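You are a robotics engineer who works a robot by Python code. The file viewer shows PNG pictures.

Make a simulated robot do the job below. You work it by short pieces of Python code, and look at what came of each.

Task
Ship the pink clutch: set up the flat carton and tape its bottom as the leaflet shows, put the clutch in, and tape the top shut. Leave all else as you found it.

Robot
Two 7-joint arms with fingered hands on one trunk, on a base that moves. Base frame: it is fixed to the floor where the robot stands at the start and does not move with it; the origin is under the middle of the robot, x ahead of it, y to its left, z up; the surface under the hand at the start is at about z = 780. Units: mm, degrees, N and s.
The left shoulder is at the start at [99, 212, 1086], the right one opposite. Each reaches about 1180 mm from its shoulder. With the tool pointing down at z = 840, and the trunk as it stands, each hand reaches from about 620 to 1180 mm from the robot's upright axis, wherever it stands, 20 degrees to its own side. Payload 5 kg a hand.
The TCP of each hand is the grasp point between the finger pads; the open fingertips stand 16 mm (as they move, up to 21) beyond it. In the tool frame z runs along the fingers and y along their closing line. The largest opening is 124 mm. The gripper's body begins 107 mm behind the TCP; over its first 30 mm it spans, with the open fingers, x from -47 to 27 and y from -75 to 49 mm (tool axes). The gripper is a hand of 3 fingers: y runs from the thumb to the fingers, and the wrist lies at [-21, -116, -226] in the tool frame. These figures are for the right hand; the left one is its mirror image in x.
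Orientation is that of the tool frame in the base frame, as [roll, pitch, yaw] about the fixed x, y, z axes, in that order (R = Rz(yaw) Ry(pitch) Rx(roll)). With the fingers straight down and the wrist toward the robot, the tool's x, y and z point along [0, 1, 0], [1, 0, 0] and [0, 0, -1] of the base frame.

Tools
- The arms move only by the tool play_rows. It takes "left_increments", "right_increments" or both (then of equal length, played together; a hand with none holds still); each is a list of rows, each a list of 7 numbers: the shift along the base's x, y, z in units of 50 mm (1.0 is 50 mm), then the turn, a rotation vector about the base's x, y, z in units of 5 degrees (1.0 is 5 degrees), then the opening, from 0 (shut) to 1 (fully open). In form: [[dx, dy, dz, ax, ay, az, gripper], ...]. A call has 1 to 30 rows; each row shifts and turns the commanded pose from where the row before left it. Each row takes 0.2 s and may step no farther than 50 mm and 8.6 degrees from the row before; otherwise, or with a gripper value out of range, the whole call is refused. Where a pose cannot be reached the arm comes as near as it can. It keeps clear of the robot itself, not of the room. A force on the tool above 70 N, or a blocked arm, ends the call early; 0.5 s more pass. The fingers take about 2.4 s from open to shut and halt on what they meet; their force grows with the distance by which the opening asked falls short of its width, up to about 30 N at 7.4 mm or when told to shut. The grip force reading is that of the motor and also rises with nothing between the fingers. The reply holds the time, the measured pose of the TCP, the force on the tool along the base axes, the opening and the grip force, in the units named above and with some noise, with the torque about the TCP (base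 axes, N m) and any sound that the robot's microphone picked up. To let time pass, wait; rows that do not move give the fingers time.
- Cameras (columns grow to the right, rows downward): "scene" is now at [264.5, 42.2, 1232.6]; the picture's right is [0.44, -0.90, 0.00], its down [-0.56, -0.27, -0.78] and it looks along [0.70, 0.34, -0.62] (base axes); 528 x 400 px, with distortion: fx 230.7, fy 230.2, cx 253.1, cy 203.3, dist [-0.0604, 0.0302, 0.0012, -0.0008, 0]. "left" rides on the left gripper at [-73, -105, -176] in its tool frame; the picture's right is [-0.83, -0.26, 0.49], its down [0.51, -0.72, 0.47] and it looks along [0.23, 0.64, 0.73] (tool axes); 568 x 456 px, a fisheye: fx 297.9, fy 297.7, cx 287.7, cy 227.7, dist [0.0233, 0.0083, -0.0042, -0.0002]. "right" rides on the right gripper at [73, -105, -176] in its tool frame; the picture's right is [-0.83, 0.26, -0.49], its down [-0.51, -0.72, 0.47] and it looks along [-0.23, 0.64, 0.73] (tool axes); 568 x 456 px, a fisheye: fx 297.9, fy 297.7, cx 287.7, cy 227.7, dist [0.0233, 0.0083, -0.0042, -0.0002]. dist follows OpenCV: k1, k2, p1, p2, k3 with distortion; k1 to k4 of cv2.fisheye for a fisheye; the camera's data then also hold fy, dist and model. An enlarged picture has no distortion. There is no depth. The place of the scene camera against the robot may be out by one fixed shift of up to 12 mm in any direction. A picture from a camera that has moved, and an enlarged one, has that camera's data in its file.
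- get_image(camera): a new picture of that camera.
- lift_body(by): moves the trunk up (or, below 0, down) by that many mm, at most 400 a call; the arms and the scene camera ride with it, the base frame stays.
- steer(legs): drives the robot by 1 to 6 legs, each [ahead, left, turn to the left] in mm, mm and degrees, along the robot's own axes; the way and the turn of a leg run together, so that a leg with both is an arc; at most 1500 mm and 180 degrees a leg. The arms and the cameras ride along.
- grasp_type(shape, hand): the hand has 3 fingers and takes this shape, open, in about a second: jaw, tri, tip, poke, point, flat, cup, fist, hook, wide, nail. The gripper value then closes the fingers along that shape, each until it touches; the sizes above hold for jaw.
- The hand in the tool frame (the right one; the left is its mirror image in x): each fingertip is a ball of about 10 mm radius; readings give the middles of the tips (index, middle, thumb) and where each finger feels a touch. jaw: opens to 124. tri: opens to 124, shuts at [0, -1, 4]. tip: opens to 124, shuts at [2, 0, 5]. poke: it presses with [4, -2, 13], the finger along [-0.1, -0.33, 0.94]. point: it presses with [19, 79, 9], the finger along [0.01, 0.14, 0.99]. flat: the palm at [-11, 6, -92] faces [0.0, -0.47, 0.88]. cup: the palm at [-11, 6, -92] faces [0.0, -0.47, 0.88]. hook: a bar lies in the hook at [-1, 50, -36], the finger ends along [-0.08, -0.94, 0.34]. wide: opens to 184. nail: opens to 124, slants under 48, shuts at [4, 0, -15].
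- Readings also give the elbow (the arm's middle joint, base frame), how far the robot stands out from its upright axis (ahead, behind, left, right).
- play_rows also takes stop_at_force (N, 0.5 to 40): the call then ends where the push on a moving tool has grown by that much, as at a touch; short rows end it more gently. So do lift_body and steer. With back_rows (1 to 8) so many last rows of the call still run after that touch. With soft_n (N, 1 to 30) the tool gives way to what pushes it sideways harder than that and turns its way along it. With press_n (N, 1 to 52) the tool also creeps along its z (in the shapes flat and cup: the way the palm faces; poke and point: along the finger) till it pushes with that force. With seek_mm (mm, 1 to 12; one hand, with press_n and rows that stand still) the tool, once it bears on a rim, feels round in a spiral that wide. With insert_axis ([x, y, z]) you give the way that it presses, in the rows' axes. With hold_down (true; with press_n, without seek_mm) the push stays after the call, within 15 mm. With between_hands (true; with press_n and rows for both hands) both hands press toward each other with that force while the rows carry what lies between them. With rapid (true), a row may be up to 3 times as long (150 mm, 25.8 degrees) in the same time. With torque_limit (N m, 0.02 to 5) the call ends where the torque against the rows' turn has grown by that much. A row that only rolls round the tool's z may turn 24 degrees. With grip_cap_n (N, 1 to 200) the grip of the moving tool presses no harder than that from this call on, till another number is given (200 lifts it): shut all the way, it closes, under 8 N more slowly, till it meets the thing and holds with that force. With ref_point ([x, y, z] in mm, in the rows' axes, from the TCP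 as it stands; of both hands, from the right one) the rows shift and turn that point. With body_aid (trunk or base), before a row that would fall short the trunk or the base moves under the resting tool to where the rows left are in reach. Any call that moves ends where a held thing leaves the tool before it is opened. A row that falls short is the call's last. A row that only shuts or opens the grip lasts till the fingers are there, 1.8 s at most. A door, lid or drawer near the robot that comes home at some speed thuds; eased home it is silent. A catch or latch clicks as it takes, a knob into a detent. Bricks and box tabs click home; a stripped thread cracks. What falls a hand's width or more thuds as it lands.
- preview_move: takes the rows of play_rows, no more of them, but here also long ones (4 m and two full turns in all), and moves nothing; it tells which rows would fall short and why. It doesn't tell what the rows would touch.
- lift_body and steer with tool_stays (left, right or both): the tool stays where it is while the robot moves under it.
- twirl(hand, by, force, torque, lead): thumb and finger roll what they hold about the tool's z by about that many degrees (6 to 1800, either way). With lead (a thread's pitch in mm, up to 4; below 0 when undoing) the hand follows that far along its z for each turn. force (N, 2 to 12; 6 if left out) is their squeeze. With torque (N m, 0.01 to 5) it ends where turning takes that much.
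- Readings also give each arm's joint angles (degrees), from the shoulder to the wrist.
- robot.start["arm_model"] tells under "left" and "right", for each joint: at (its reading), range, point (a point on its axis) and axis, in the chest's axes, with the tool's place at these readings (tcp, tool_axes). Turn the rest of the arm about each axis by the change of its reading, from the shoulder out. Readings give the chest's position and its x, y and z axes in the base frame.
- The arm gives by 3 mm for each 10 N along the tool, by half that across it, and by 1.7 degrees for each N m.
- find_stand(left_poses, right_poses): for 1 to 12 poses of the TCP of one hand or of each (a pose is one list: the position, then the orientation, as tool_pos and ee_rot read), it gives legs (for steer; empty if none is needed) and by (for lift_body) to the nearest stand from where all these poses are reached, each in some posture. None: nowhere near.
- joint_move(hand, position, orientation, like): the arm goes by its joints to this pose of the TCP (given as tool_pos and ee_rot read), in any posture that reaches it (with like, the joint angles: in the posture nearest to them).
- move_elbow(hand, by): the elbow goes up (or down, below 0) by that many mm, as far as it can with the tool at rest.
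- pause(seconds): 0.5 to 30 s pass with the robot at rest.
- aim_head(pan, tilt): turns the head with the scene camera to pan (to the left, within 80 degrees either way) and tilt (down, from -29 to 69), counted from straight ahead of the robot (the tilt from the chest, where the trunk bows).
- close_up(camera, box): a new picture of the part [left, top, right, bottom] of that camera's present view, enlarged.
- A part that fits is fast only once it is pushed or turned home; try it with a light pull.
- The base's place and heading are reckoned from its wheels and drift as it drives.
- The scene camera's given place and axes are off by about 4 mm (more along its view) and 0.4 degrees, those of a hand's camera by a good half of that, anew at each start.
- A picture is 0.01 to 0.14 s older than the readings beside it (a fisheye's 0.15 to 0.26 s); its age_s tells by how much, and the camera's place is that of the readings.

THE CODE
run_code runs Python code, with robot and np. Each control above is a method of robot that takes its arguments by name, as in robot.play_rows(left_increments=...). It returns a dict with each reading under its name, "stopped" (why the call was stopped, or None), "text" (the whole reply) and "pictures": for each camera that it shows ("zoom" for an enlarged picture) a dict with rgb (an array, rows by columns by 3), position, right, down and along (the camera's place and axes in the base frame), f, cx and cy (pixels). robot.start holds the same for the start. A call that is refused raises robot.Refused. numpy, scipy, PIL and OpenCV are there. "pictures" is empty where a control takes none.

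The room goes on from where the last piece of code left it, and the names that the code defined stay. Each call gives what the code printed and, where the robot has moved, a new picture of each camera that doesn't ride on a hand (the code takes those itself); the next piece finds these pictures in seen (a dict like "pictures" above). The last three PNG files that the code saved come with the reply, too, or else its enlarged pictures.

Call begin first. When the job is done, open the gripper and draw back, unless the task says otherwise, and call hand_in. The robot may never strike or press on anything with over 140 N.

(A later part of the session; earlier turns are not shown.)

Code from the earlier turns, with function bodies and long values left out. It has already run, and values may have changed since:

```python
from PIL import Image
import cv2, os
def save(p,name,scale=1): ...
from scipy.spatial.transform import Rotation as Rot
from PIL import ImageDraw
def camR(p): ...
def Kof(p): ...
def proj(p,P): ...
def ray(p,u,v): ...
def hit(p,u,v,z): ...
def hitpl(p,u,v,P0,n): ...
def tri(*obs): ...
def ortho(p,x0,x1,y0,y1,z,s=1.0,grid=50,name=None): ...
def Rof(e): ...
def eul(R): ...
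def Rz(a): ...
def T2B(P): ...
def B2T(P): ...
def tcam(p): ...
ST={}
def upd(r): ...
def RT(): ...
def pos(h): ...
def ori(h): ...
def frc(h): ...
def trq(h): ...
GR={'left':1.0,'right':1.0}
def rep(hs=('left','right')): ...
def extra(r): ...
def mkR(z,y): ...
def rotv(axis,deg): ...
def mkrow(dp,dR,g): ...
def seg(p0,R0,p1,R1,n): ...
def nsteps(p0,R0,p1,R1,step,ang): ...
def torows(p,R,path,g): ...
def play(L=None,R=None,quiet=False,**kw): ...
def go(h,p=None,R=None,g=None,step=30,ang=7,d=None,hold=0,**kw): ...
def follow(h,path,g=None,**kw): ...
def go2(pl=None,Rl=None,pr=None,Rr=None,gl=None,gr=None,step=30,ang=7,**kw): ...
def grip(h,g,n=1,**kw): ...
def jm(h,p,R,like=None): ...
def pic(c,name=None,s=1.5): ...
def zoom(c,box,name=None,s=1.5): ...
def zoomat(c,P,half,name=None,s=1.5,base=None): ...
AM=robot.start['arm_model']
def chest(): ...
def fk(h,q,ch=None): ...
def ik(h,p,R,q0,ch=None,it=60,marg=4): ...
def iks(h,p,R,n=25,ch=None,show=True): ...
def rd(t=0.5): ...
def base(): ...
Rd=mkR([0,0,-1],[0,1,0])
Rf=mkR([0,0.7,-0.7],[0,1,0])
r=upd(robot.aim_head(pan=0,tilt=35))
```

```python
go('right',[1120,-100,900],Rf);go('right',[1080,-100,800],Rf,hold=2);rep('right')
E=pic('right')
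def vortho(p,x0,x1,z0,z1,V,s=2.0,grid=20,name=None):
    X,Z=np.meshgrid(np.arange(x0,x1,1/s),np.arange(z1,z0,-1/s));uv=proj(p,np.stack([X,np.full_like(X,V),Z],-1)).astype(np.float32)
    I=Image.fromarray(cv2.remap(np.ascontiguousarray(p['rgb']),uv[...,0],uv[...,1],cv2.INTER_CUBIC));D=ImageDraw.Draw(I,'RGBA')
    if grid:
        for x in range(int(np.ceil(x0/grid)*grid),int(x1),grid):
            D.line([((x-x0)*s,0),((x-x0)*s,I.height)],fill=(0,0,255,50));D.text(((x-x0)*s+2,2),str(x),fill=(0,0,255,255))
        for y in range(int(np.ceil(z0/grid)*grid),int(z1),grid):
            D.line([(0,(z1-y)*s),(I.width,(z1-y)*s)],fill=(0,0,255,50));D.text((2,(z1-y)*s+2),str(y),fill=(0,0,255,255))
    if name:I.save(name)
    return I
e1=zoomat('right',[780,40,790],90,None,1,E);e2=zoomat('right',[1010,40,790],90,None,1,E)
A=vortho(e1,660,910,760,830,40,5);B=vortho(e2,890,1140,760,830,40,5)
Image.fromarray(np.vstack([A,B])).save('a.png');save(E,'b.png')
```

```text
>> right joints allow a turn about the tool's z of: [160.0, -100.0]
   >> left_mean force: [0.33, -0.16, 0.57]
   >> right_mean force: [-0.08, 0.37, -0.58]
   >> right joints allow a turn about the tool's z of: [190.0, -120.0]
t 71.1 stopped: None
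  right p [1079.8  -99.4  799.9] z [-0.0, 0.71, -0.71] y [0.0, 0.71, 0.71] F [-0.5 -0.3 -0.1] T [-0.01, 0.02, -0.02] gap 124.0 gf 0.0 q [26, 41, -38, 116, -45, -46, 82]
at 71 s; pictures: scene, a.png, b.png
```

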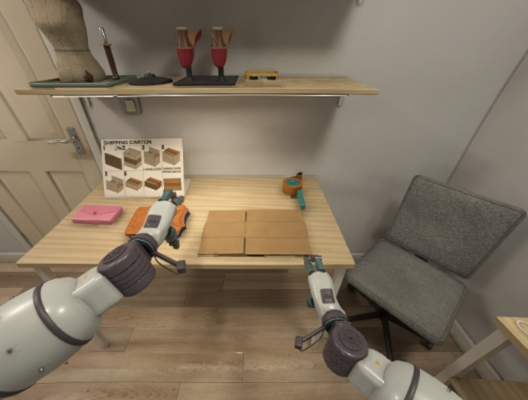

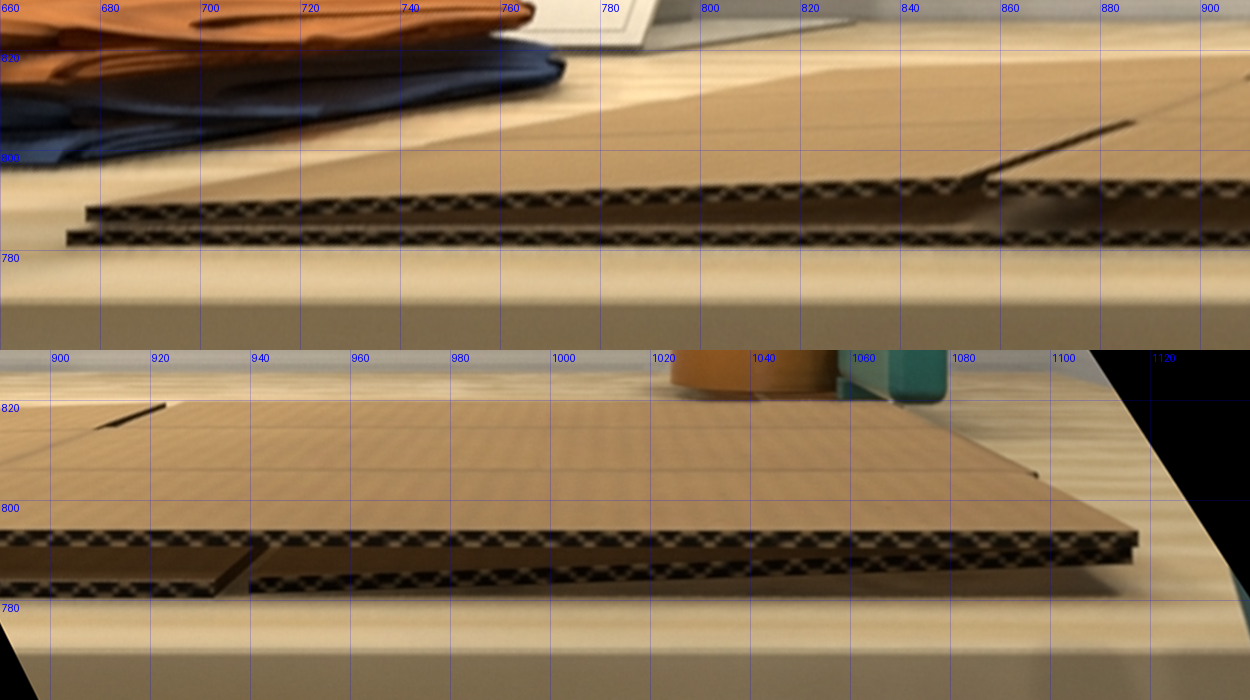

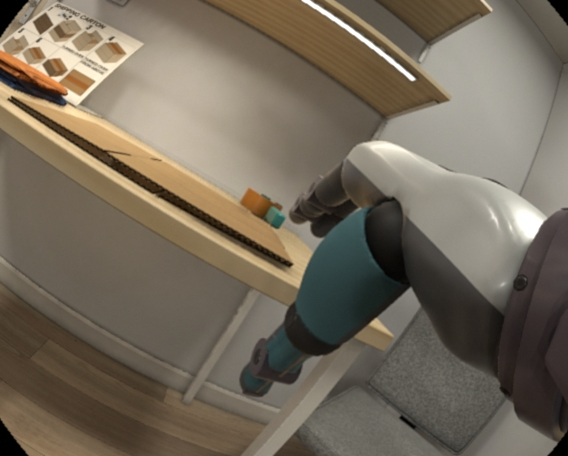

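```python
go('right',[1100,-120,950],Rf)
S=pic('scene');print(S['position'])
P=np.array([930,-100,1050.]);d=P-S['position'];d/=np.linalg.norm(d)
# tool x along the line of sight
zt=np.array([-1,0,0.]);zt-=d*(zt@d);zt/=np.linalg.norm(zt)
for sg in(1,-1):
    Rs=mkR(zt,sg*np.cross(zt,d));print(Rs.round(2));iks('right',P,Rs,20)
```

```text
>> right joints allow a turn about the tool's z of: [140.0, -300.0]
[ 890.5 -556.5 1445.5]
[[ 0.1  0.  -1. ]
 [ 0.8 -0.7  0.1]
 [-0.7 -0.8 -0. ]]
   m 38 [84, 47, -63, 95, -51, 77, -26] elbow [1428. -397. 1122.] wrist [1154.  -51. 1161.]
   m 36 [82, 46, -60, 95, -53, 79, -25] elbow [1423. -399. 1109.] wrist [1154.  -51. 1161.]
   m 32 [76, 43, -50, 95, -58, 83, -22] elbow [1406. -405. 1072.] wrist [1154.  -51. 1161.]
   m 25 [70, 38, -39, 95, -65, 90, -18] elbow [1377. -410. 1027.] wrist [1154.  -51. 1161.]
[[-0.1 -0.  -1. ]
 [-0.8  0.7  0.1]
 [ 0.7  0.8 -0. ]]
   m 41 [68, 52, -70, 103, 40, 38, 67] elbow [1458. -480. 1057.] wrist [1157. -171.  958.]
   m 41 [87, 54, -95, 103, 58, 47, 55] elbow [1466. -436. 1134.] wrist [1156. -171.  958.]
   m 41 [53, 46, -48, 103, 16, 32, 86] elbow [1428. -520.  984.] wrist [1156. -171.  958.]
   m 41 [40, 33, -26, 103, -24, 33, 118] elbow [1352. -564.  898.] wrist [1156. -171.  958.]
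at 73 s; pictures: scene
```

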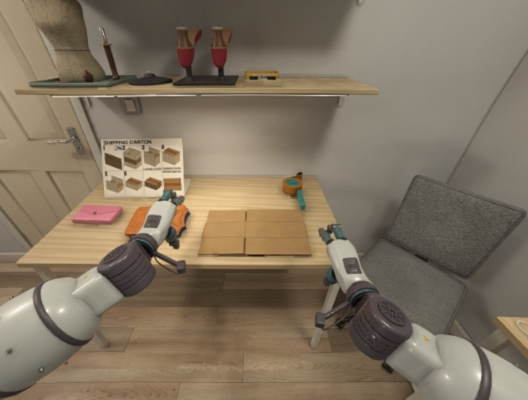

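```python
Rs=mkR(zt,np.cross(zt,d))
go('left',[560,-80,1000],Rf)
jm('right',[1000,-100,1050],Rs,like=[84,47,-63,95,-51,77,-26]);go('right',P,Rs);rep('right')
def shape(h,s):
    r=upd(robot.grasp_type(shape=s,hand=h));GR[h]=1.0;return r
def toolview(h,c='scene',s=1.4,lab=''):
    p,R=pos(h),ori(h);z=zoomat(c,p+R@[0,0,-90],75)
    Z,Y=np.meshgrid(np.arange(40,-260,-1/s),np.arange(150,-150,-1/s))
    uv=proj(z,p+np.stack([0*Y,Y,Z],-1)@R.T).astype(np.float32)
    I=Image.fromarray(cv2.remap(np.ascontiguousarray(z['rgb']),uv[...,0],uv[...,1],cv2.INTER_CUBIC));D=ImageDraw.Draw(I,'RGBA')
    for v in range(-250,50,50): D.line([((40-v)*s,0),((40-v)*s,I.height)],fill=(0,0,255,70));D.text(((40-v)*s+2,2),str(v),fill=(0,0,255))
    for v in range(-150,150,50): D.line([(0,(150-v)*s),(I.width,(150-v)*s)],fill=(0,0,255,70));D.text((2,(150-v)*s+2),str(v),fill=(0,0,255))
    D.text((60,20),lab,fill=(255,0,0));return np.array(I)
V=[]
def snap(l): V.append(toolview('right',lab=l));print(l,ST['right_finger_gap'],ST['right_fingertips'])
snap('jaw1');grip('right',0.25,2,quiet=True);snap('jaw.25');grip('right',0,2,quiet=True);snap('jaw0')
for s_ in['flat','poke','point','hook']:
    shape('right',s_);snap(s_)
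grip('right',0,2,quiet=True);snap('hook0');shape('right','cup');snap('cup')
shape('right','wide');snap('wide');shape('right','nail');grip('right',0.15,2,quiet=True);snap('nail.15');shape('right','fist');snap('fist');shape('right','jaw')
for k in range(2): Image.fromarray(np.vstack([np.hstack(V[6*k:6*k+3]),np.hstack(V[6*k+3:6*k+6])])).save(f'h{k}.png')
```

```text
>> left joints allow a turn about the tool's z of: [50.0, -150.0]
   >> right joints allow a turn about the tool's z of: [360.0, -270.0]
t 79.6 stopped: None
  right p [ 929.4  -99.9 1051.7] z [-1.0, 0.05, -0.04] y [-0.0, -0.65, -0.76] F [ 0.4  0.4 -0.8] T [-0.01, 0.03, 0.01] gap 124.0 gf 0.1 q [83, 46, -60, 95, -53, 78, -25]
jaw1 124.0 [[9.0, 71.1, 4.1], [-15.9, 72.4, 4.8], [0.1, -71.5, 2.6]]
jaw.25 30.6 [[8.5, 25.3, 5.1], [-14.5, 25.4, 5.4], [-0.1, -26.3, 4.3]]
jaw0 0.1 [[7.9, 4.8, 5.5], [-14.9, 2.0, 3.9], [-1.0, -6.0, 2.2]]
flat 119.1 [[17.6, 116.7, -28.1], [-15.8, 126.3, -18.9], [53.2, 67.8, -57.5]]
poke 0.0 [[4.6, 5.0, 4.4], [-14.1, -3.2, -52.6], [16.1, -1.9, -44.7]]
point 0.0 [[18.6, 83.4, -2.6], [-13.4, -9.1, -67.1], [24.8, 41.2, -34.4]]
hook 39.9 [[11.7, 45.1, -16.4], [-14.9, 48.3, -10.1], [60.1, 60.6, -52.6]]
hook0 0.0 [[11.0, 3.9, -67.8], [-14.4, 4.1, -68.0], [50.8, 64.0, -54.6]]
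cup 54.4 [[24.6, 118.9, -29.9], [-13.3, 131.5, -24.5], [66.7, 50.7, -44.0]]
wide 153.1 [[9.3, 101.6, -19.7], [-15.3, 102.1, -18.0], [5.3, -98.2, -13.5]]
nail.15 17.1 [[4.9, 17.5, -14.5], [-12.3, -4.6, -56.8], [2.1, -18.2, -16.9]]
fist 0.0 [[9.3, -7.2, -65.4], [-14.5, -8.1, -66.7], [27.5, 23.7, -23.3]]
at 99 s; pictures: scene, h0.png, h1.png
```

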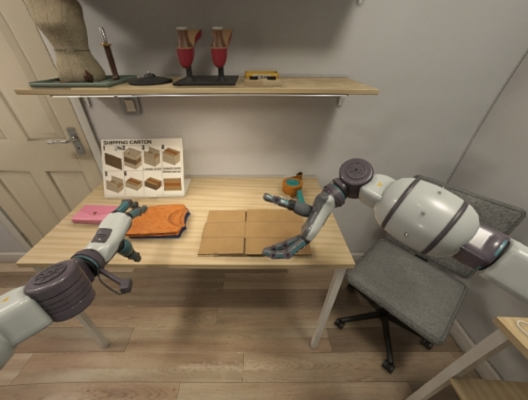

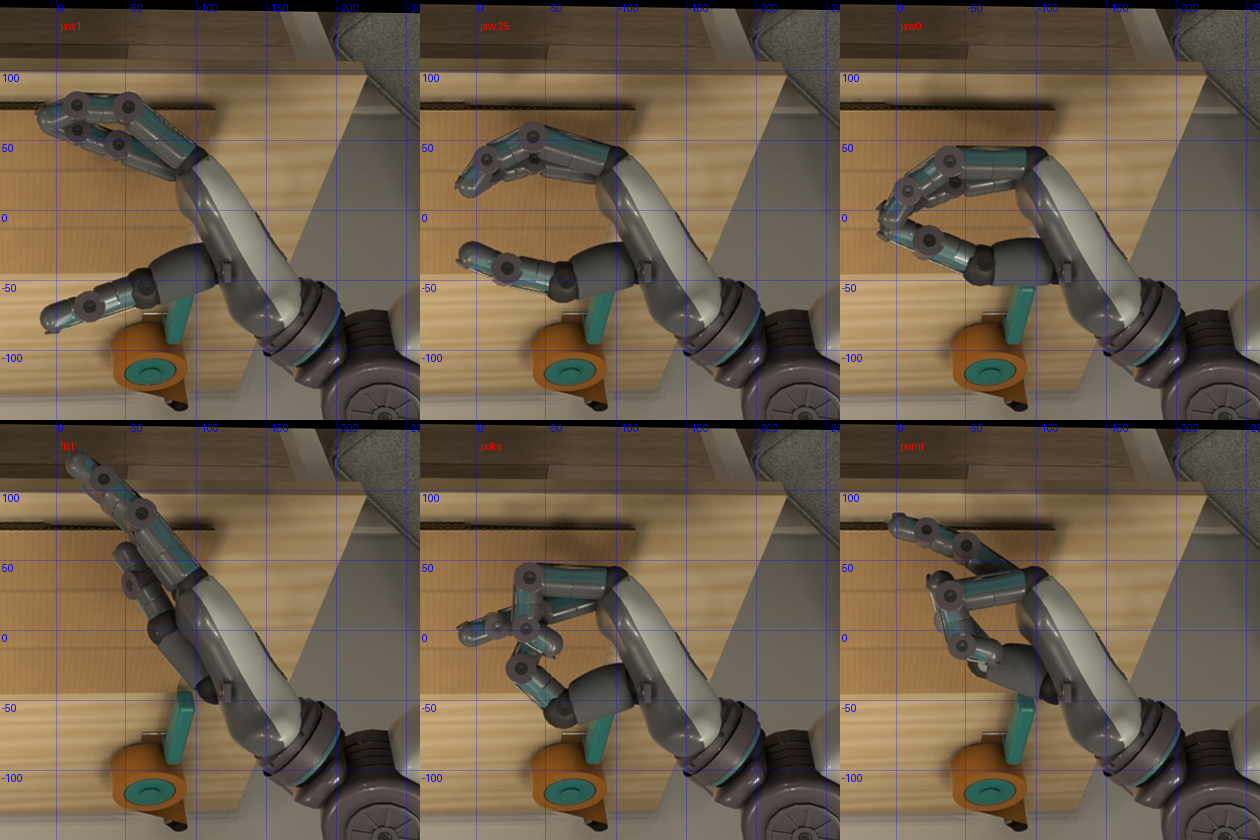

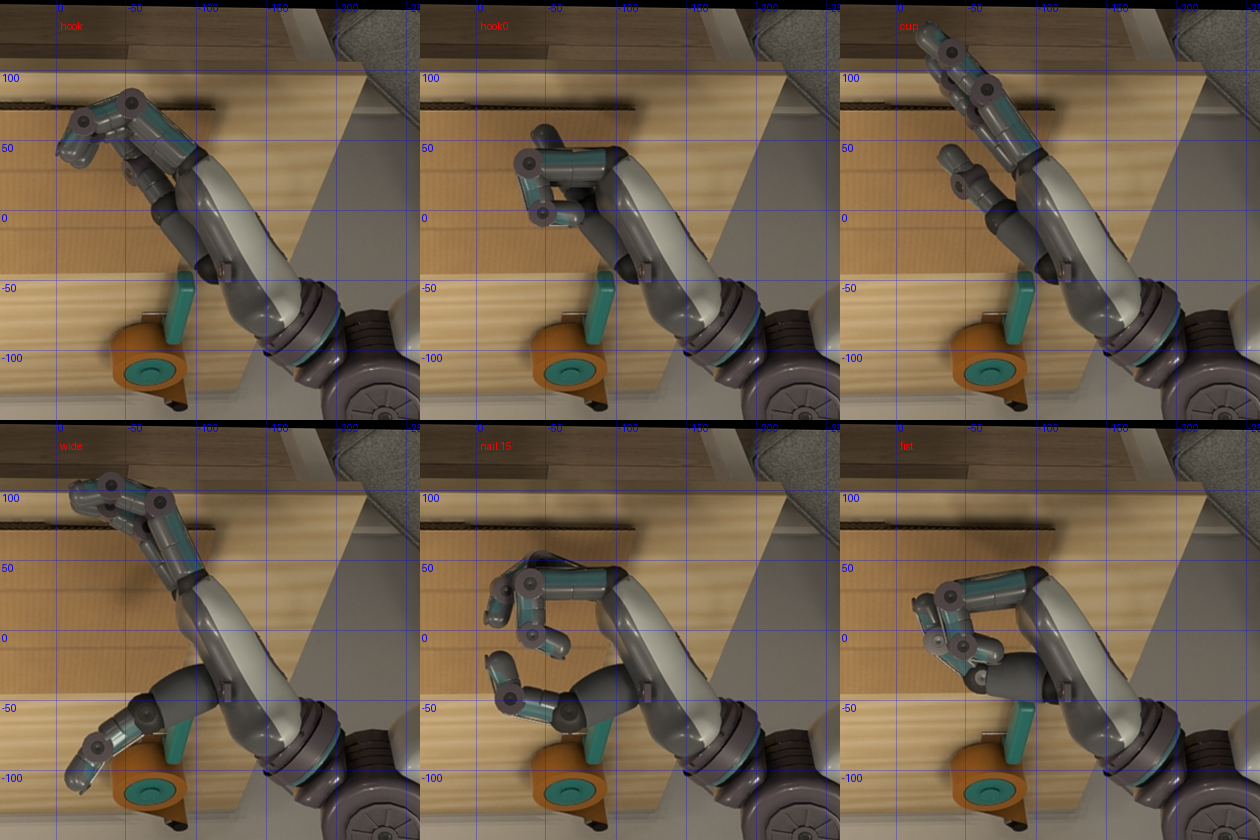

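```python
def tips(h): return pos(h)+np.array(ST[h+'_fingertips'])@ori(h).T
def Ru(a): return rotv([1,0,0],a)
def Rv(a): return rotv([0,1,0],a)
Rpush=Ru(15)@Rz(-3.6)@mkR([0,0,-1],[-1,0,0])
print(Rpush.round(2));o=iks('right',[895,370,900],Rpush,30)
r=upd(robot.steer(legs=[[100,0,0]]));print(base())
o=iks('right',[895,370,900],Rpush,30)
S=pic('scene')
```

```text
[[-0.1 -1.   0. ]
 [-1.   0.1  0.3]
 [-0.3  0.  -1. ]]
   none
[ 888.2 -675.    89.9]
   none
at 101 s; pictures: scene
```

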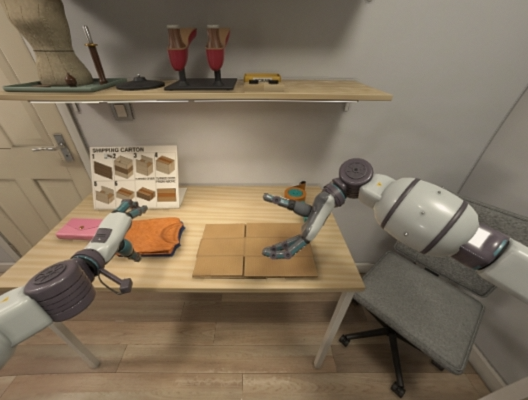

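```python
r=upd(robot.steer(legs=[[110,0,0]]));print(base())
o=iks('right',[895,370,900],Rpush,30)
def check(h,path,q=None,show=True):
    q=np.array(ST[h+'_joint angles']) if q is None else q;rg=np.array(AM[h]['range']);worst=0;mm=99
    for p,R in path:
        q,e,a,pts=ik(h,p,R,q);worst=max(worst,e,a*3);mm=min(mm,np.minimum(q-rg[:,0],rg[:,1]-q).min())
    if show: print('check',h,'err',round(worst,1),'margin',round(mm),'q',q.round(),'elbow',pts[3].round())
    return q,worst,mm
check('right',seg(pos('right'),ori('right'),np.array([895,370,900.]),Rpush,20))
S=pic('scene');s=zoomat('scene',[895,185,790],90,None,1,S)
ortho(s,620,1200,-20,420,793,2,20,'a.png')
```

```text
[ 892.  -565.3   89.9]
   m 41 [110, 19, -106, 55, -52, 43, 107] elbow [1229.  -43. 1239.] wrist [1012.  325. 1122.]
   m 36 [85, 13, -47, 55, 74, -69, -67] elbow [1189.  -79. 1075.] wrist [1012.  325. 1122.]
   m 31 [80, 8, -32, 55, 61, -76, -70] elbow [1152.  -88. 1044.] wrist [1012.  325. 1122.]
   m 27 [78, 4, -23, 55, -127, 80, 107] elbow [1123.  -94. 1030.] wrist [1012.  325. 1122.]
check right err 0.0 margin 39 q [104.  20. -93.  55. -66.  48. 111.] elbow [1235.  -50. 1201.]
at 103 s; pictures: scene, a.png
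```

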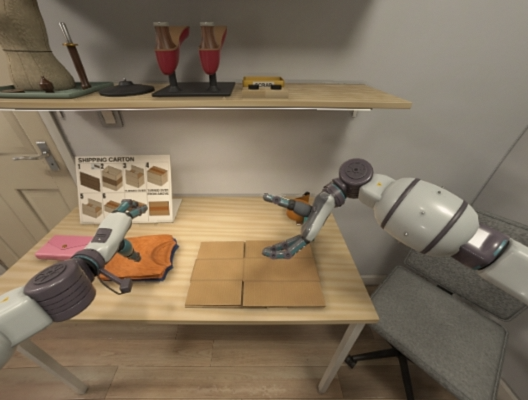

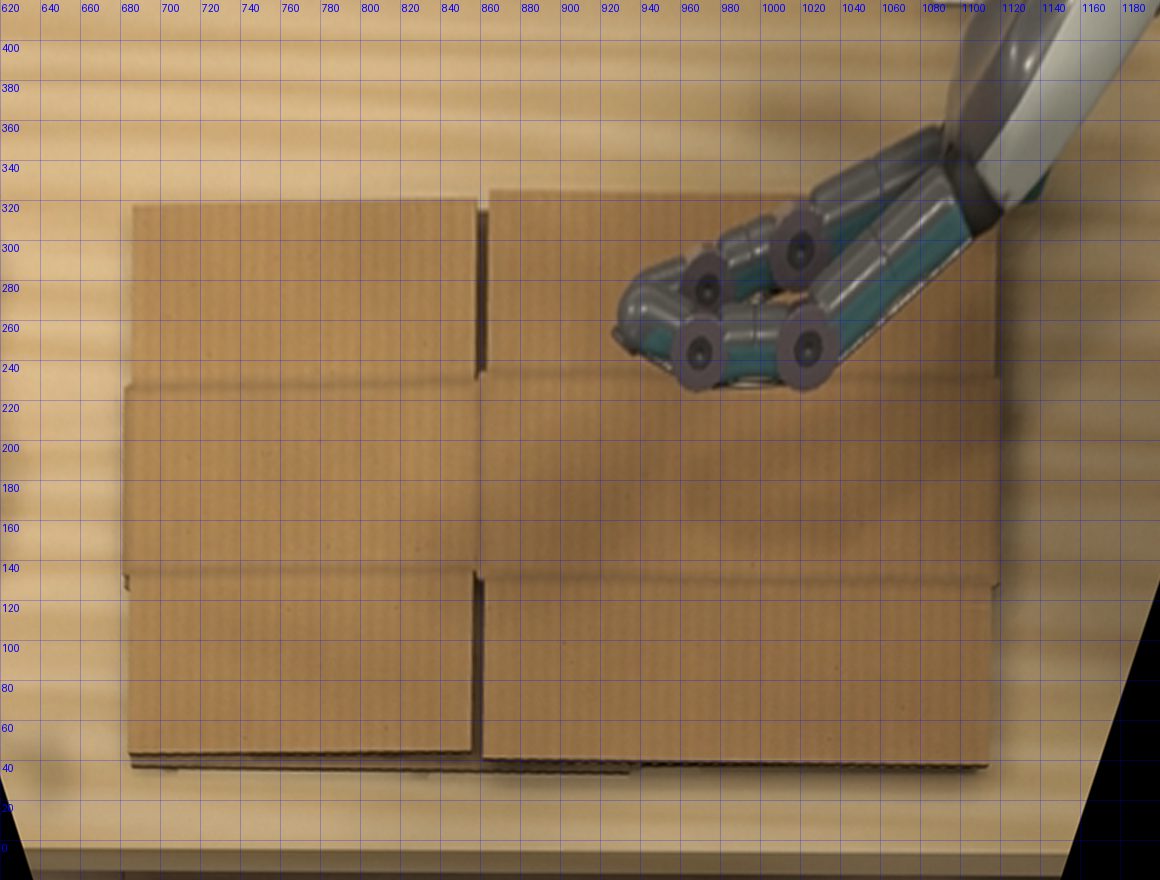

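```python
go('right',[930,150,1000],Rpush);go('right',[905,350,830],Rpush);rep('right');print(tips('right'))
go('right',d=[0,0,-45],step=3,stop_at_force=2.5);rep('right');print(tips('right'))
pic('right','a.png')
```

```text
>> right joints allow a turn about the tool's z of: [10.0, -340.0]
   >> right joints allow a turn about the tool's z of: [20.0, -50.0]
t 110.1 stopped: None
  right p [906.3 346.1 831.2] z [-0.0, 0.26, -0.97] y [-1.0, 0.06, 0.02] F [-0.4 -0.2  0.2] T [0.0, 0.0, 0.01] gap 121.9 gf 0.1 q [95, 22, -84, 57, -76, 48, 111]
[[834.8 342.8 826.2]
 [835.  367.2 832.4]
 [977.6 342.4 827.8]]
   >> right_touch: [[9.4, 71.3, 11.7], -, [2.4, -73.1, 12.4]]
   >> right joints allow a turn about the tool's z of: [20.0, -40.0]
   >> stopped in row 15 (right hand): the force on the tool changed by as much as was asked; the commanded pose now lies on the row's line, as far along as the tool got
t 113.7 stopped: stopped in row 15 (right hand): the force on the tool changed by as much as was asked; the commanded pose now lies on the row's line, as far along as the tool got
  right p [906.2 349.1 793.2] z [-0.0, 0.26, -0.97] y [-1.0, 0.06, 0.02] F [-0.3  1.3  1.9] T [-0.01, -0.03, 0.01] gap 116.0 gf 0.1 q [93, 20, -84, 54, -75, 46, 108]
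[[835.1 346.9 788.8]
 [834.9 370.1 794.3]
 [979.5 345.1 789.2]]
at 114 s; pictures: scene, a.png
```

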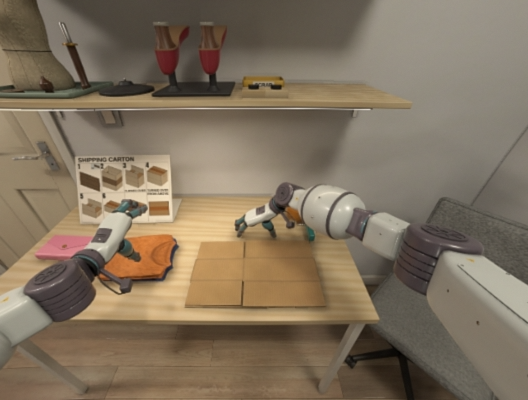

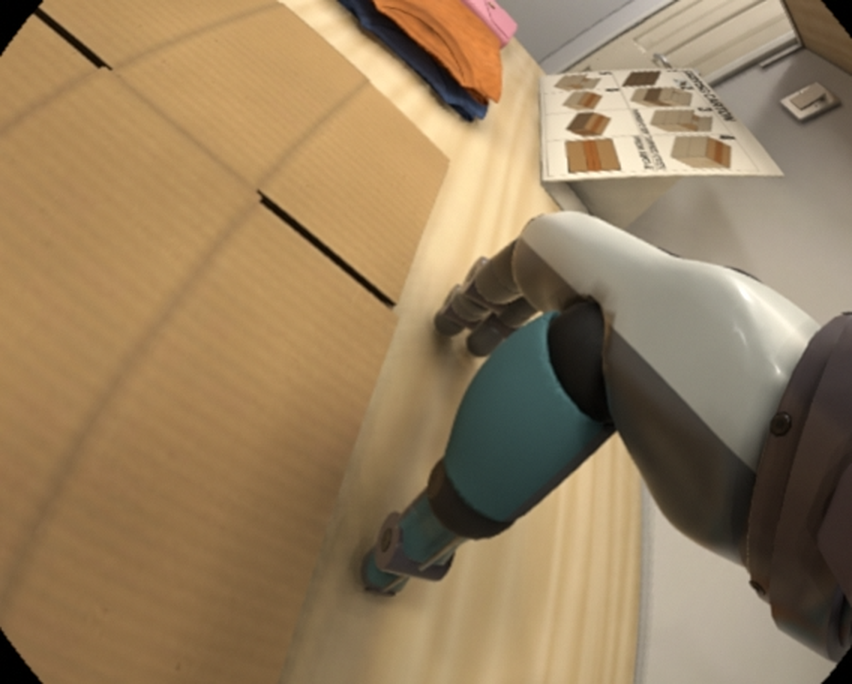

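```python
go('right',d=[0,0,2.5]);go('right',d=[0,-75,0],step=5,stop_at_force=8);rep('right');print(tips('right'))
pic('right','b.png')
go('right',d=[0,12,0]);go('right',d=[0,0,90])
go('right',[1150,150,950],step=40);rep('right')
S=pic('scene');s=zoomat('scene',[895,125,790],100,None,1,S)
ortho(s,620,1200,-80,360,793,2,20,'a.png')
```

```text
>> right_touch: [[14.1, 68.5, 14.9], -, -]
   >> right joints allow a turn about the tool's z of: [20.0, -40.0]
   >> right_touch: [[13.9, 65.3, 12.3], -, -]
   >> right joints allow a turn about the tool's z of: [20.0, -290.0]
t 119.3 stopped: None
  right p [906.7 273.7 795.7] z [-0.0, 0.26, -0.97] y [-1.0, 0.06, 0.02] F [-0.3 -0.4  1.1] T [0.0, 0.14, -0.02] gap 114.7 gf 0.1 q [93, 29, -89, 73, -82, 40, 122]
[[846.4 271.7 788.7]
 [835.4 294.8 797.1]
 [978.4 270.  791.7]]
   >> right_touch: [[13.3, 67.8, 14.9], -, -]
   >> right joints allow a turn about the tool's z of: [20.0, -290.0]
   >> right joints allow a turn about the tool's z of: [20.0, -340.0]
   >> right joints allow a turn about the tool's z of: [30.0, -310.0]
t 125.4 stopped: None
  right p [1150.   150.4  949.5] z [-0.0, 0.26, -0.97] y [-1.0, 0.06, 0.02] F [-0.4 -0.2 -0.2] T [0.01, -0.01, 0.03] gap 123.0 gf 0.1 q [99, 63, -84, 101, -74, 51, 117]
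at 125 s; pictures: scene, b.png, a.png
```

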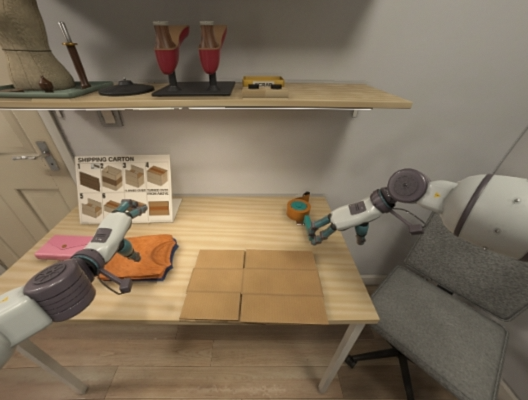

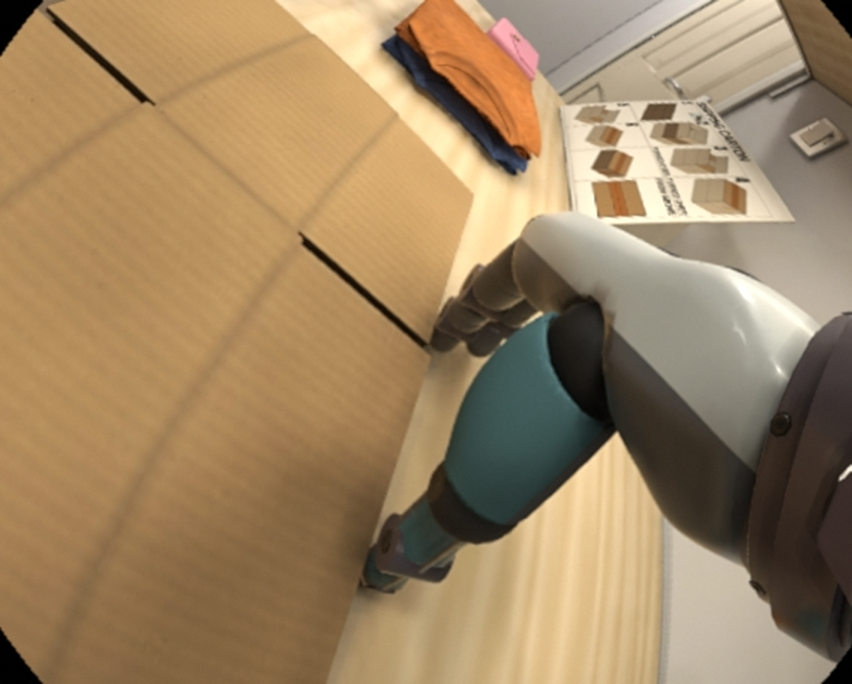

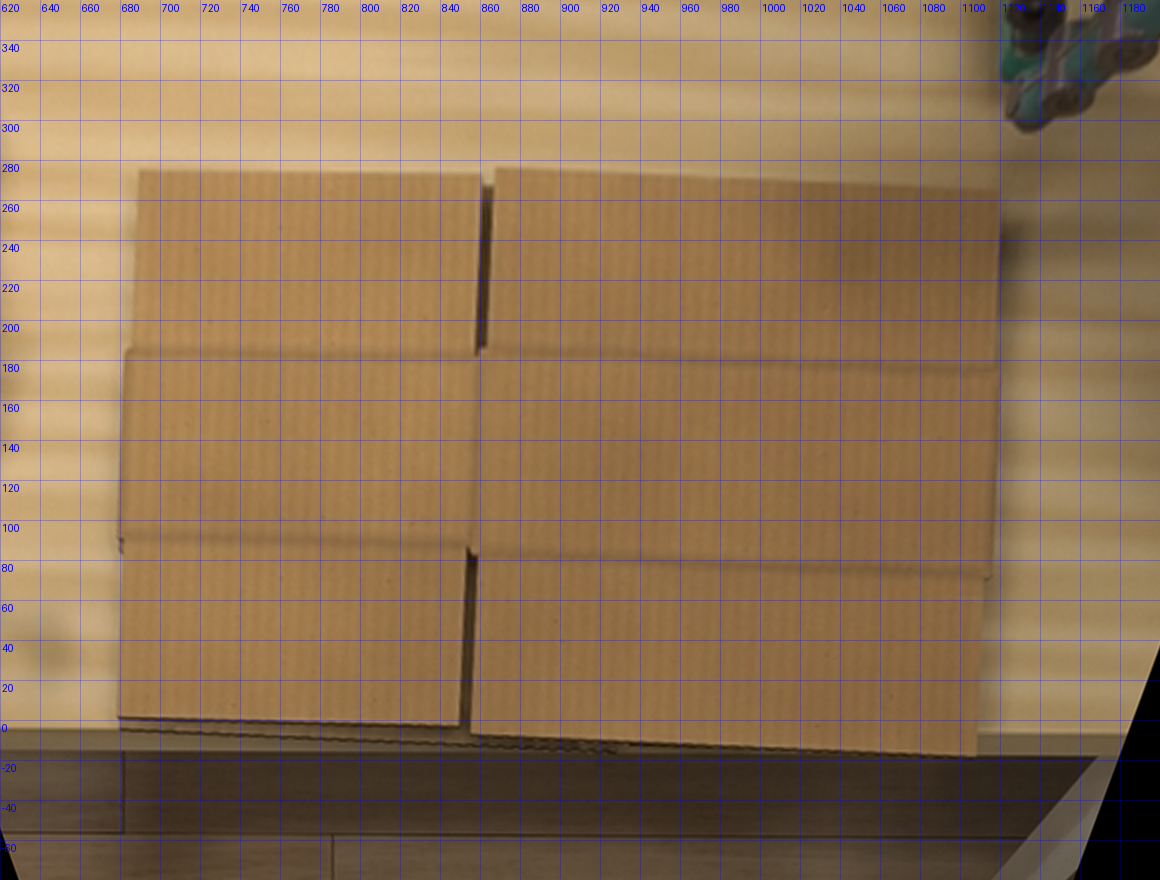

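```python
def mir(R): return np.diag([-1,1,1.])@R@np.diag([-1,1,1.])
RL0=Rv(-10)@Ru(10)@mkR([0,0,-1],[1,0,0])
RR0=Rv(35)@Ru(10)@mkR([0,0,-1],[-1,0,0])
print(RL0.round(2),RR0.round(2))
TH=np.array([0,-71.5,2.6])
pR=np.array([1140,124,830])-RR0@TH
check('left',seg(pos('left'),ori('left'),np.array([652,135,900.]),RL0,20))
check('right',seg(pos('right'),ori('right'),pR,RR0,20))
iks('left',[652,135,800.],RL0,30);iks('right',pR,RR0,30);
```

```text
[[-0.   1.   0.2]
 [ 1.   0.   0.2]
 [ 0.2  0.2 -1. ]] [[-0.1 -0.8 -0.6]
 [-1.   0.   0.2]
 [-0.1  0.6 -0.8]]
check left err 0.2 margin 4 q [ 134.   51. -143.   96.  -11.   34.   70.] elbow [ 320. -194. 1363.]
check right err 0.2 margin 43 q [ 73.  58. -69.  90. -32.  50.  78.] elbow [1490. -282. 1106.]
   m 48 [55, 47, -36, 90, -85, 67, 104] elbow [ 345. -298.  999.] wrist [ 499.  117. 1002.]
   m 46 [53, 45, -33, 90, -86, 69, 104] elbow [ 351. -301.  990.] wrist [ 499.  117. 1002.]
   m 42 [100, 57, -105, 90, -44, 39, 87] elbow [ 295. -222. 1202.] wrist [ 499.  117. 1002.]
   m 41 [50, 41, -26, 90, -91, 74, 104] elbow [ 375. -307.  961.] wrist [ 499.  117. 1002.]
   m 54 [84, 59, -83, 90, -22, 47, 71] elbow [1496. -265. 1145.] wrist [1307.  105.  992.]
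   m 54 [62, 54, -51, 90, -44, 55, 86] elbow [1474. -300. 1055.] wrist [1307.  105.  992.]
   m 51 [51, 46, -31, 90, -59, 64, 94] elbow [1436. -319.  988.] wrist [1307.  105.  992.]
   m 49 [49, 44, -27, 90, -63, 66, 96] elbow [1422. -322.  971.] wrist [1307.  105.  992.]
at 125 s; pictures: none, as the robot has not moved
```

```python
grip('left',0,2,quiet=True)
jm('left',[650,110,950],RL0,like=[62,52,-48,92,-75,58,100])
go('left',[655,130,830],RL0);go('right',pR,RR0)
go('left',d=[0,0,-45],step=3,stop_at_force=2.5)
go('right',d=[0,0,-45],step=3,stop_at_force=2.5);rep();print(tips('left'),tips('right'))
pic('left','a.png');pic('right','b.png');
```

```text
>> left joints allow a turn about the tool's z of: [340.0, -40.0]
   >> right joints allow a turn about the tool's z of: [260.0, -360.0]
   >> left joints allow a turn about the tool's z of: [330.0, -40.0]
   >> stopped in row 14 (left hand): the force on the tool changed by as much as was asked; the commanded pose now lies on the row's line, as far along as the tool got
   >> right_touch: [-, -, [5.0, -83.8, 10.0]]
   >> right joints allow a turn about the tool's z of: [260.0, -360.0]
   >> stopped in row 14 (right hand): the force on the tool changed by as much as was asked; the commanded pose now lies on the row's line, as far along as the tool got
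t 145.0 stopped: stopped in row 14 (right hand): the force on the tool changed by as much as was asked; the commanded pose now lies on the row's line, as far along as the tool got
  left p [654.9 130.8 796.6] z [0.17, 0.17, -0.97] y [0.98, -0.0, 0.17] F [-0.1  0.7  0.7] T [0.02, -0.0, -0.01] gap 0.0 gf 30.0 q [63, 53, -52, 91, -75, 58, 102]
  right p [1083.   123.8  837.1] z [-0.56, 0.17, -0.81] y [-0.82, -0.0, 0.57] F [ 0.8 -0.1  1.2] T [0.03, -0.05, 0.04] gap 117.8 gf 0.0 q [71, 56, -68, 87, -32, 51, 75]
[[660.2 122.9 790.4]
 [657.2 147.4 796.6]
 [653.3 132.8 796.4]] [[1022.4  115.   870.3]
 [1022.3  139.9  876.9]
 [1141.4  124.5  795.3]]
at 146 s; pictures: scene, a.png, b.png
```

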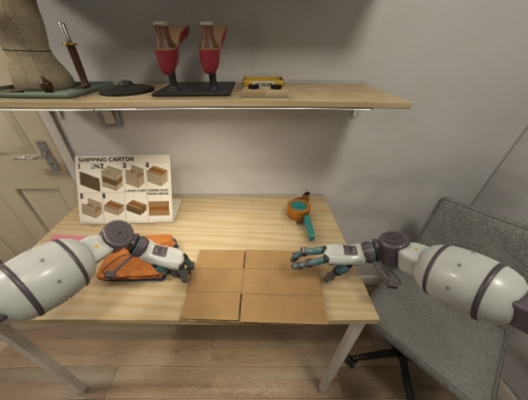

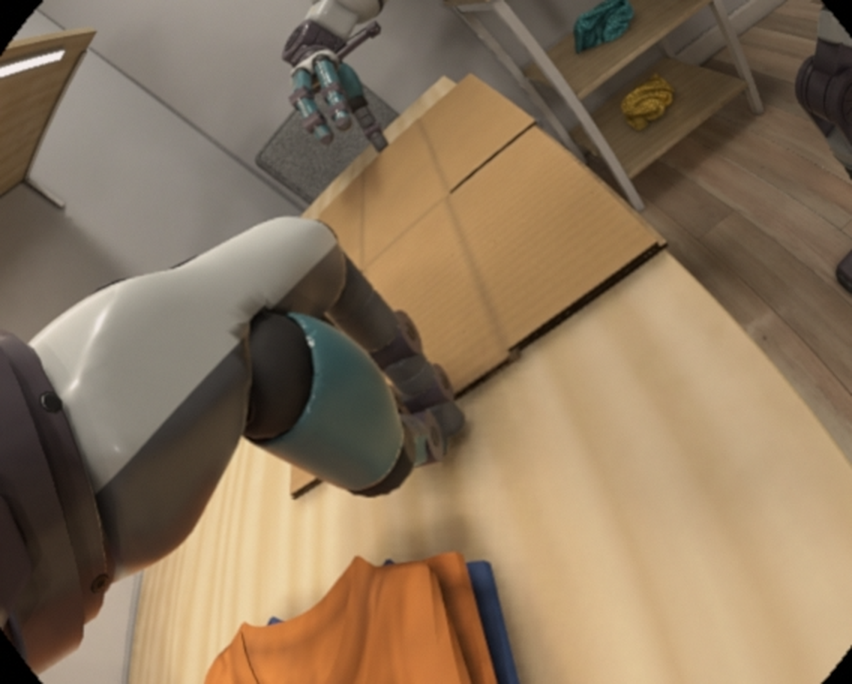

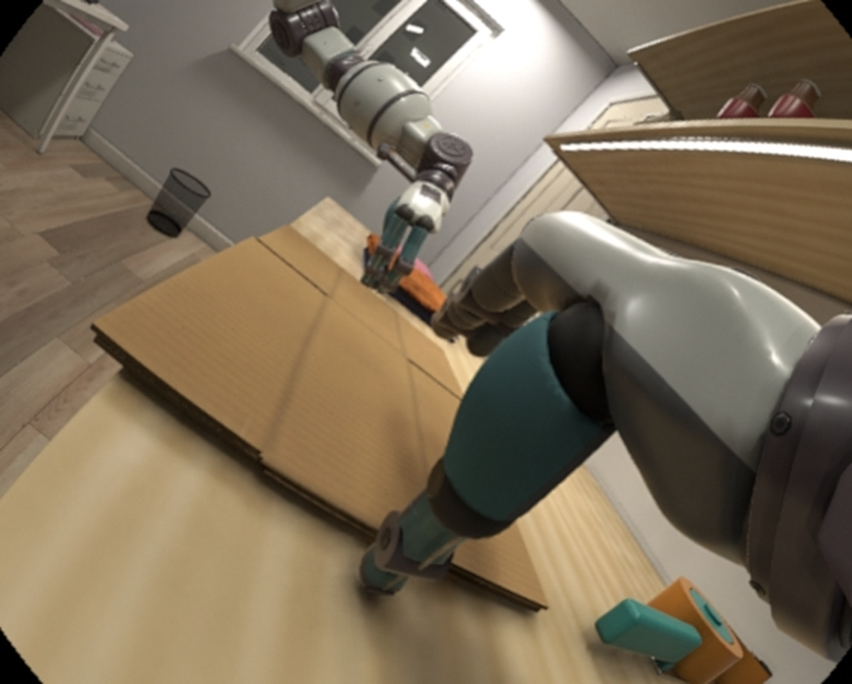

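```python
def mf(t=0.6):
    r=rd(t);return frc('left'),frc('right')
go('left',d=[12,0,0.5],step=3,quiet=True)
go('right',d=[0,0,1.0],quiet=True)
go('right',d=[-30,0,0],step=2,stop_at_force=4);print(mf());print(tips('left'),tips('right'))
pic('right','b.png');
```

```text
>> right_touch: [-, -, [0.7, -66.3, 6.7]]
   >> right joints allow a turn about the tool's z of: [210.0, -360.0]
   >> stopped in row 11 (right hand): the force on the tool changed by as much as was asked; the commanded pose now lies on the row's line, as far along as the tool got
(array([-3.9, -0.3,  1.9]), array([ 5. ,  0.4, -0.3]))
[[669.5 123.1 793.7]
 [667.  147.7 799.1]
 [663.  133.1 798.9]] [[1005.7  115.9  869.6]
 [1005.6  140.8  876.3]
 [1126.1  125.4  794.3]]
at 155 s; pictures: scene, b.png
```

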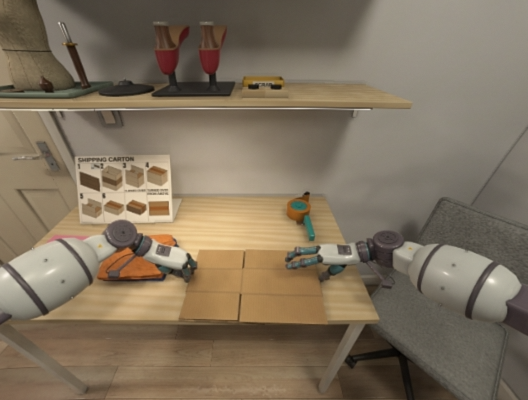

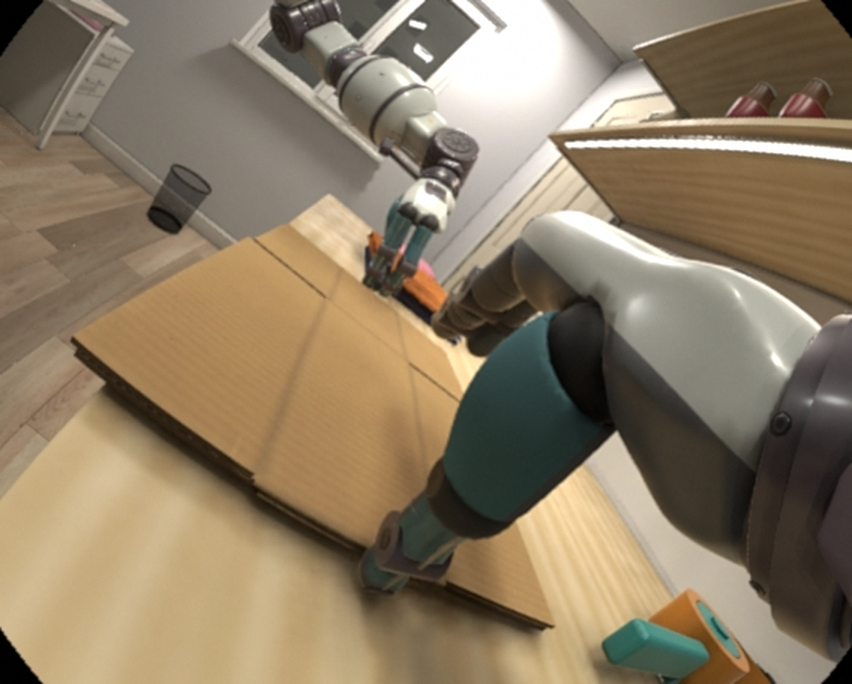

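```python
def rel(h,d,n=1,dR=None,g=None,**kw):
    d=np.array(d,float);g=GR[h] if g is None else g
    D=np.eye(3) if dR is None else Rot.from_rotvec(Rot.from_matrix(dR).as_rotvec()/n).as_matrix()
    return play(**{('L' if h=='left' else 'R'):[mkrow(d/n,D,g)]*n},**kw)
for d in [[-1,0,6],[-1.5,0,8],[-2,0,10]]:
    rel('right',d,3,quiet=True);print(mf(),tips('right')[2],tips('left')[0])
pic('right','b.png');zoomat('scene',[895,100,800],100,'a.png',1.6);
```

```text
(array([-5.3, -0.4,  1.9]), array([ 4.3, -0.9, -0.5])) [1124.4  125.2  801.8] [670.2 121.  794.6]
(array([-5.4, -0.6,  1.2]), array([ 4.8, -0.2, -1. ])) [1124.4  125.7  810.9] [668.9 121.  793.7]
(array([-6. ,  0.1,  1.4]), array([ 6.3,  0.9, -0.8])) [1121.7  124.9  820.4] [668.7 121.  793.7]
at 165 s; pictures: scene, b.png, a.png
```

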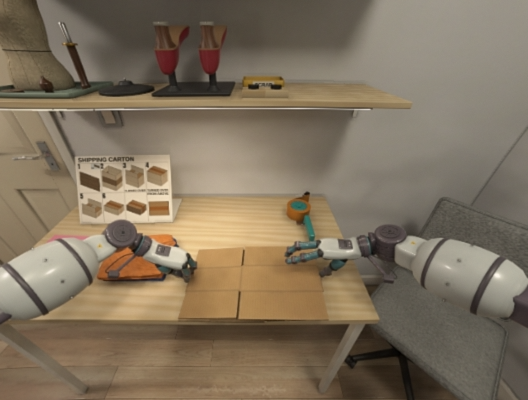

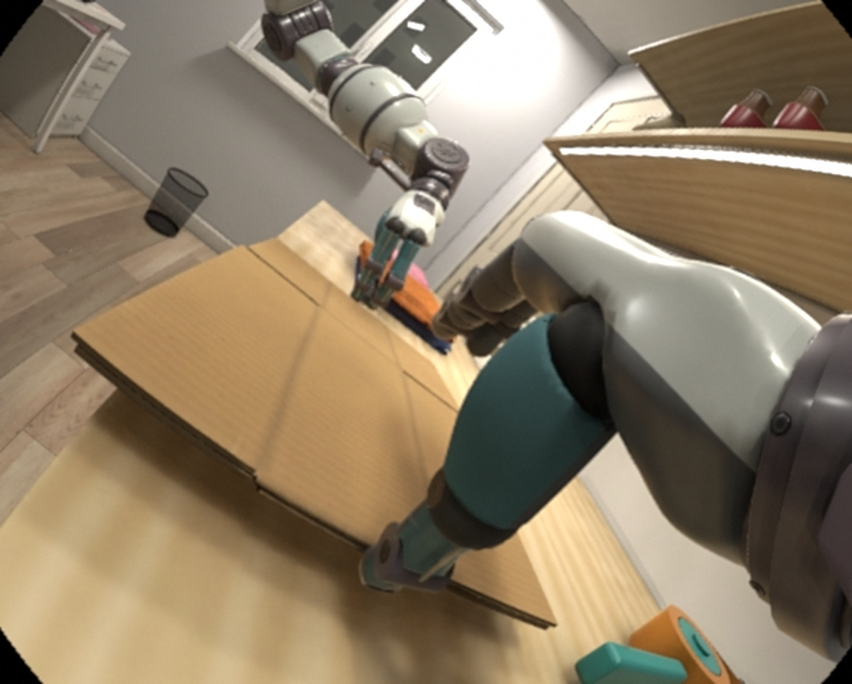

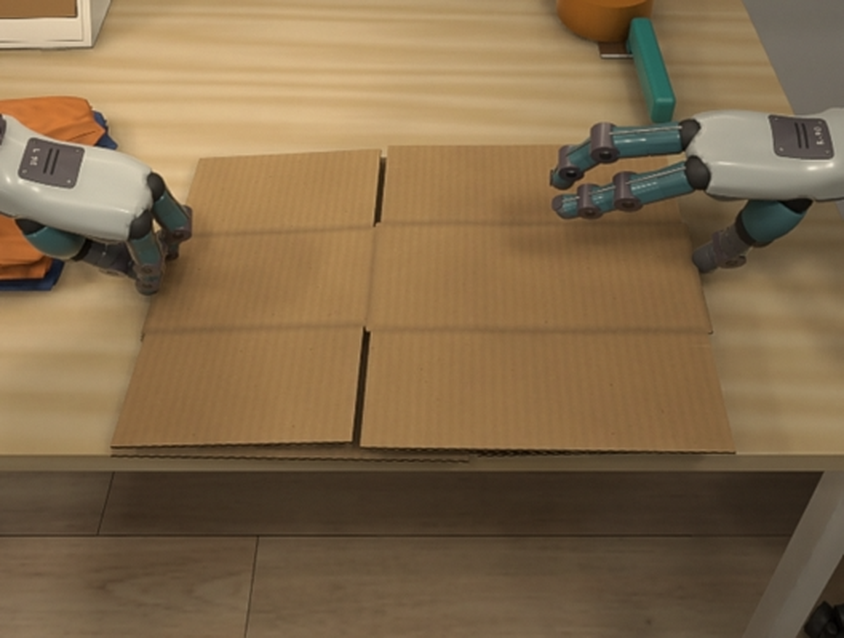

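```python
for d in [[-3,0,3],[-3,0,3],[-3,0,3],[-3,0,4]]:
    rel('right',d,3,quiet=True);print(mf(),tips('right')[2],tips('left')[0])
    if frc('right')[0]>14: break
pic('right','b.png');s=zoomat('scene',[895,100,800],100,'a.png',1.6);
```

```text
(array([-6.5,  0.1,  2. ]), array([ 7.4, -0.7,  0.3])) [1118.9  125.3  823.4] [668.4 121.9 793.3]
(array([-7.9, -0.3,  2.7]), array([ 9.1, -0.5,  0.8])) [1117.1  125.4  826.4] [668.  121.9 793.4]
(array([-9.6, -0.3,  3.1]), array([10.5,  0.1,  0.9])) [1116.5  125.9  830.2] [666.5 122.2 794.8]
(array([-9.6, -0.3,  3.4]), array([10.8, -0.3,  0.4])) [1115.1  125.4  831.7] [666.1 122.3 794.9]
at 177 s; pictures: scene, b.png, a.png
```

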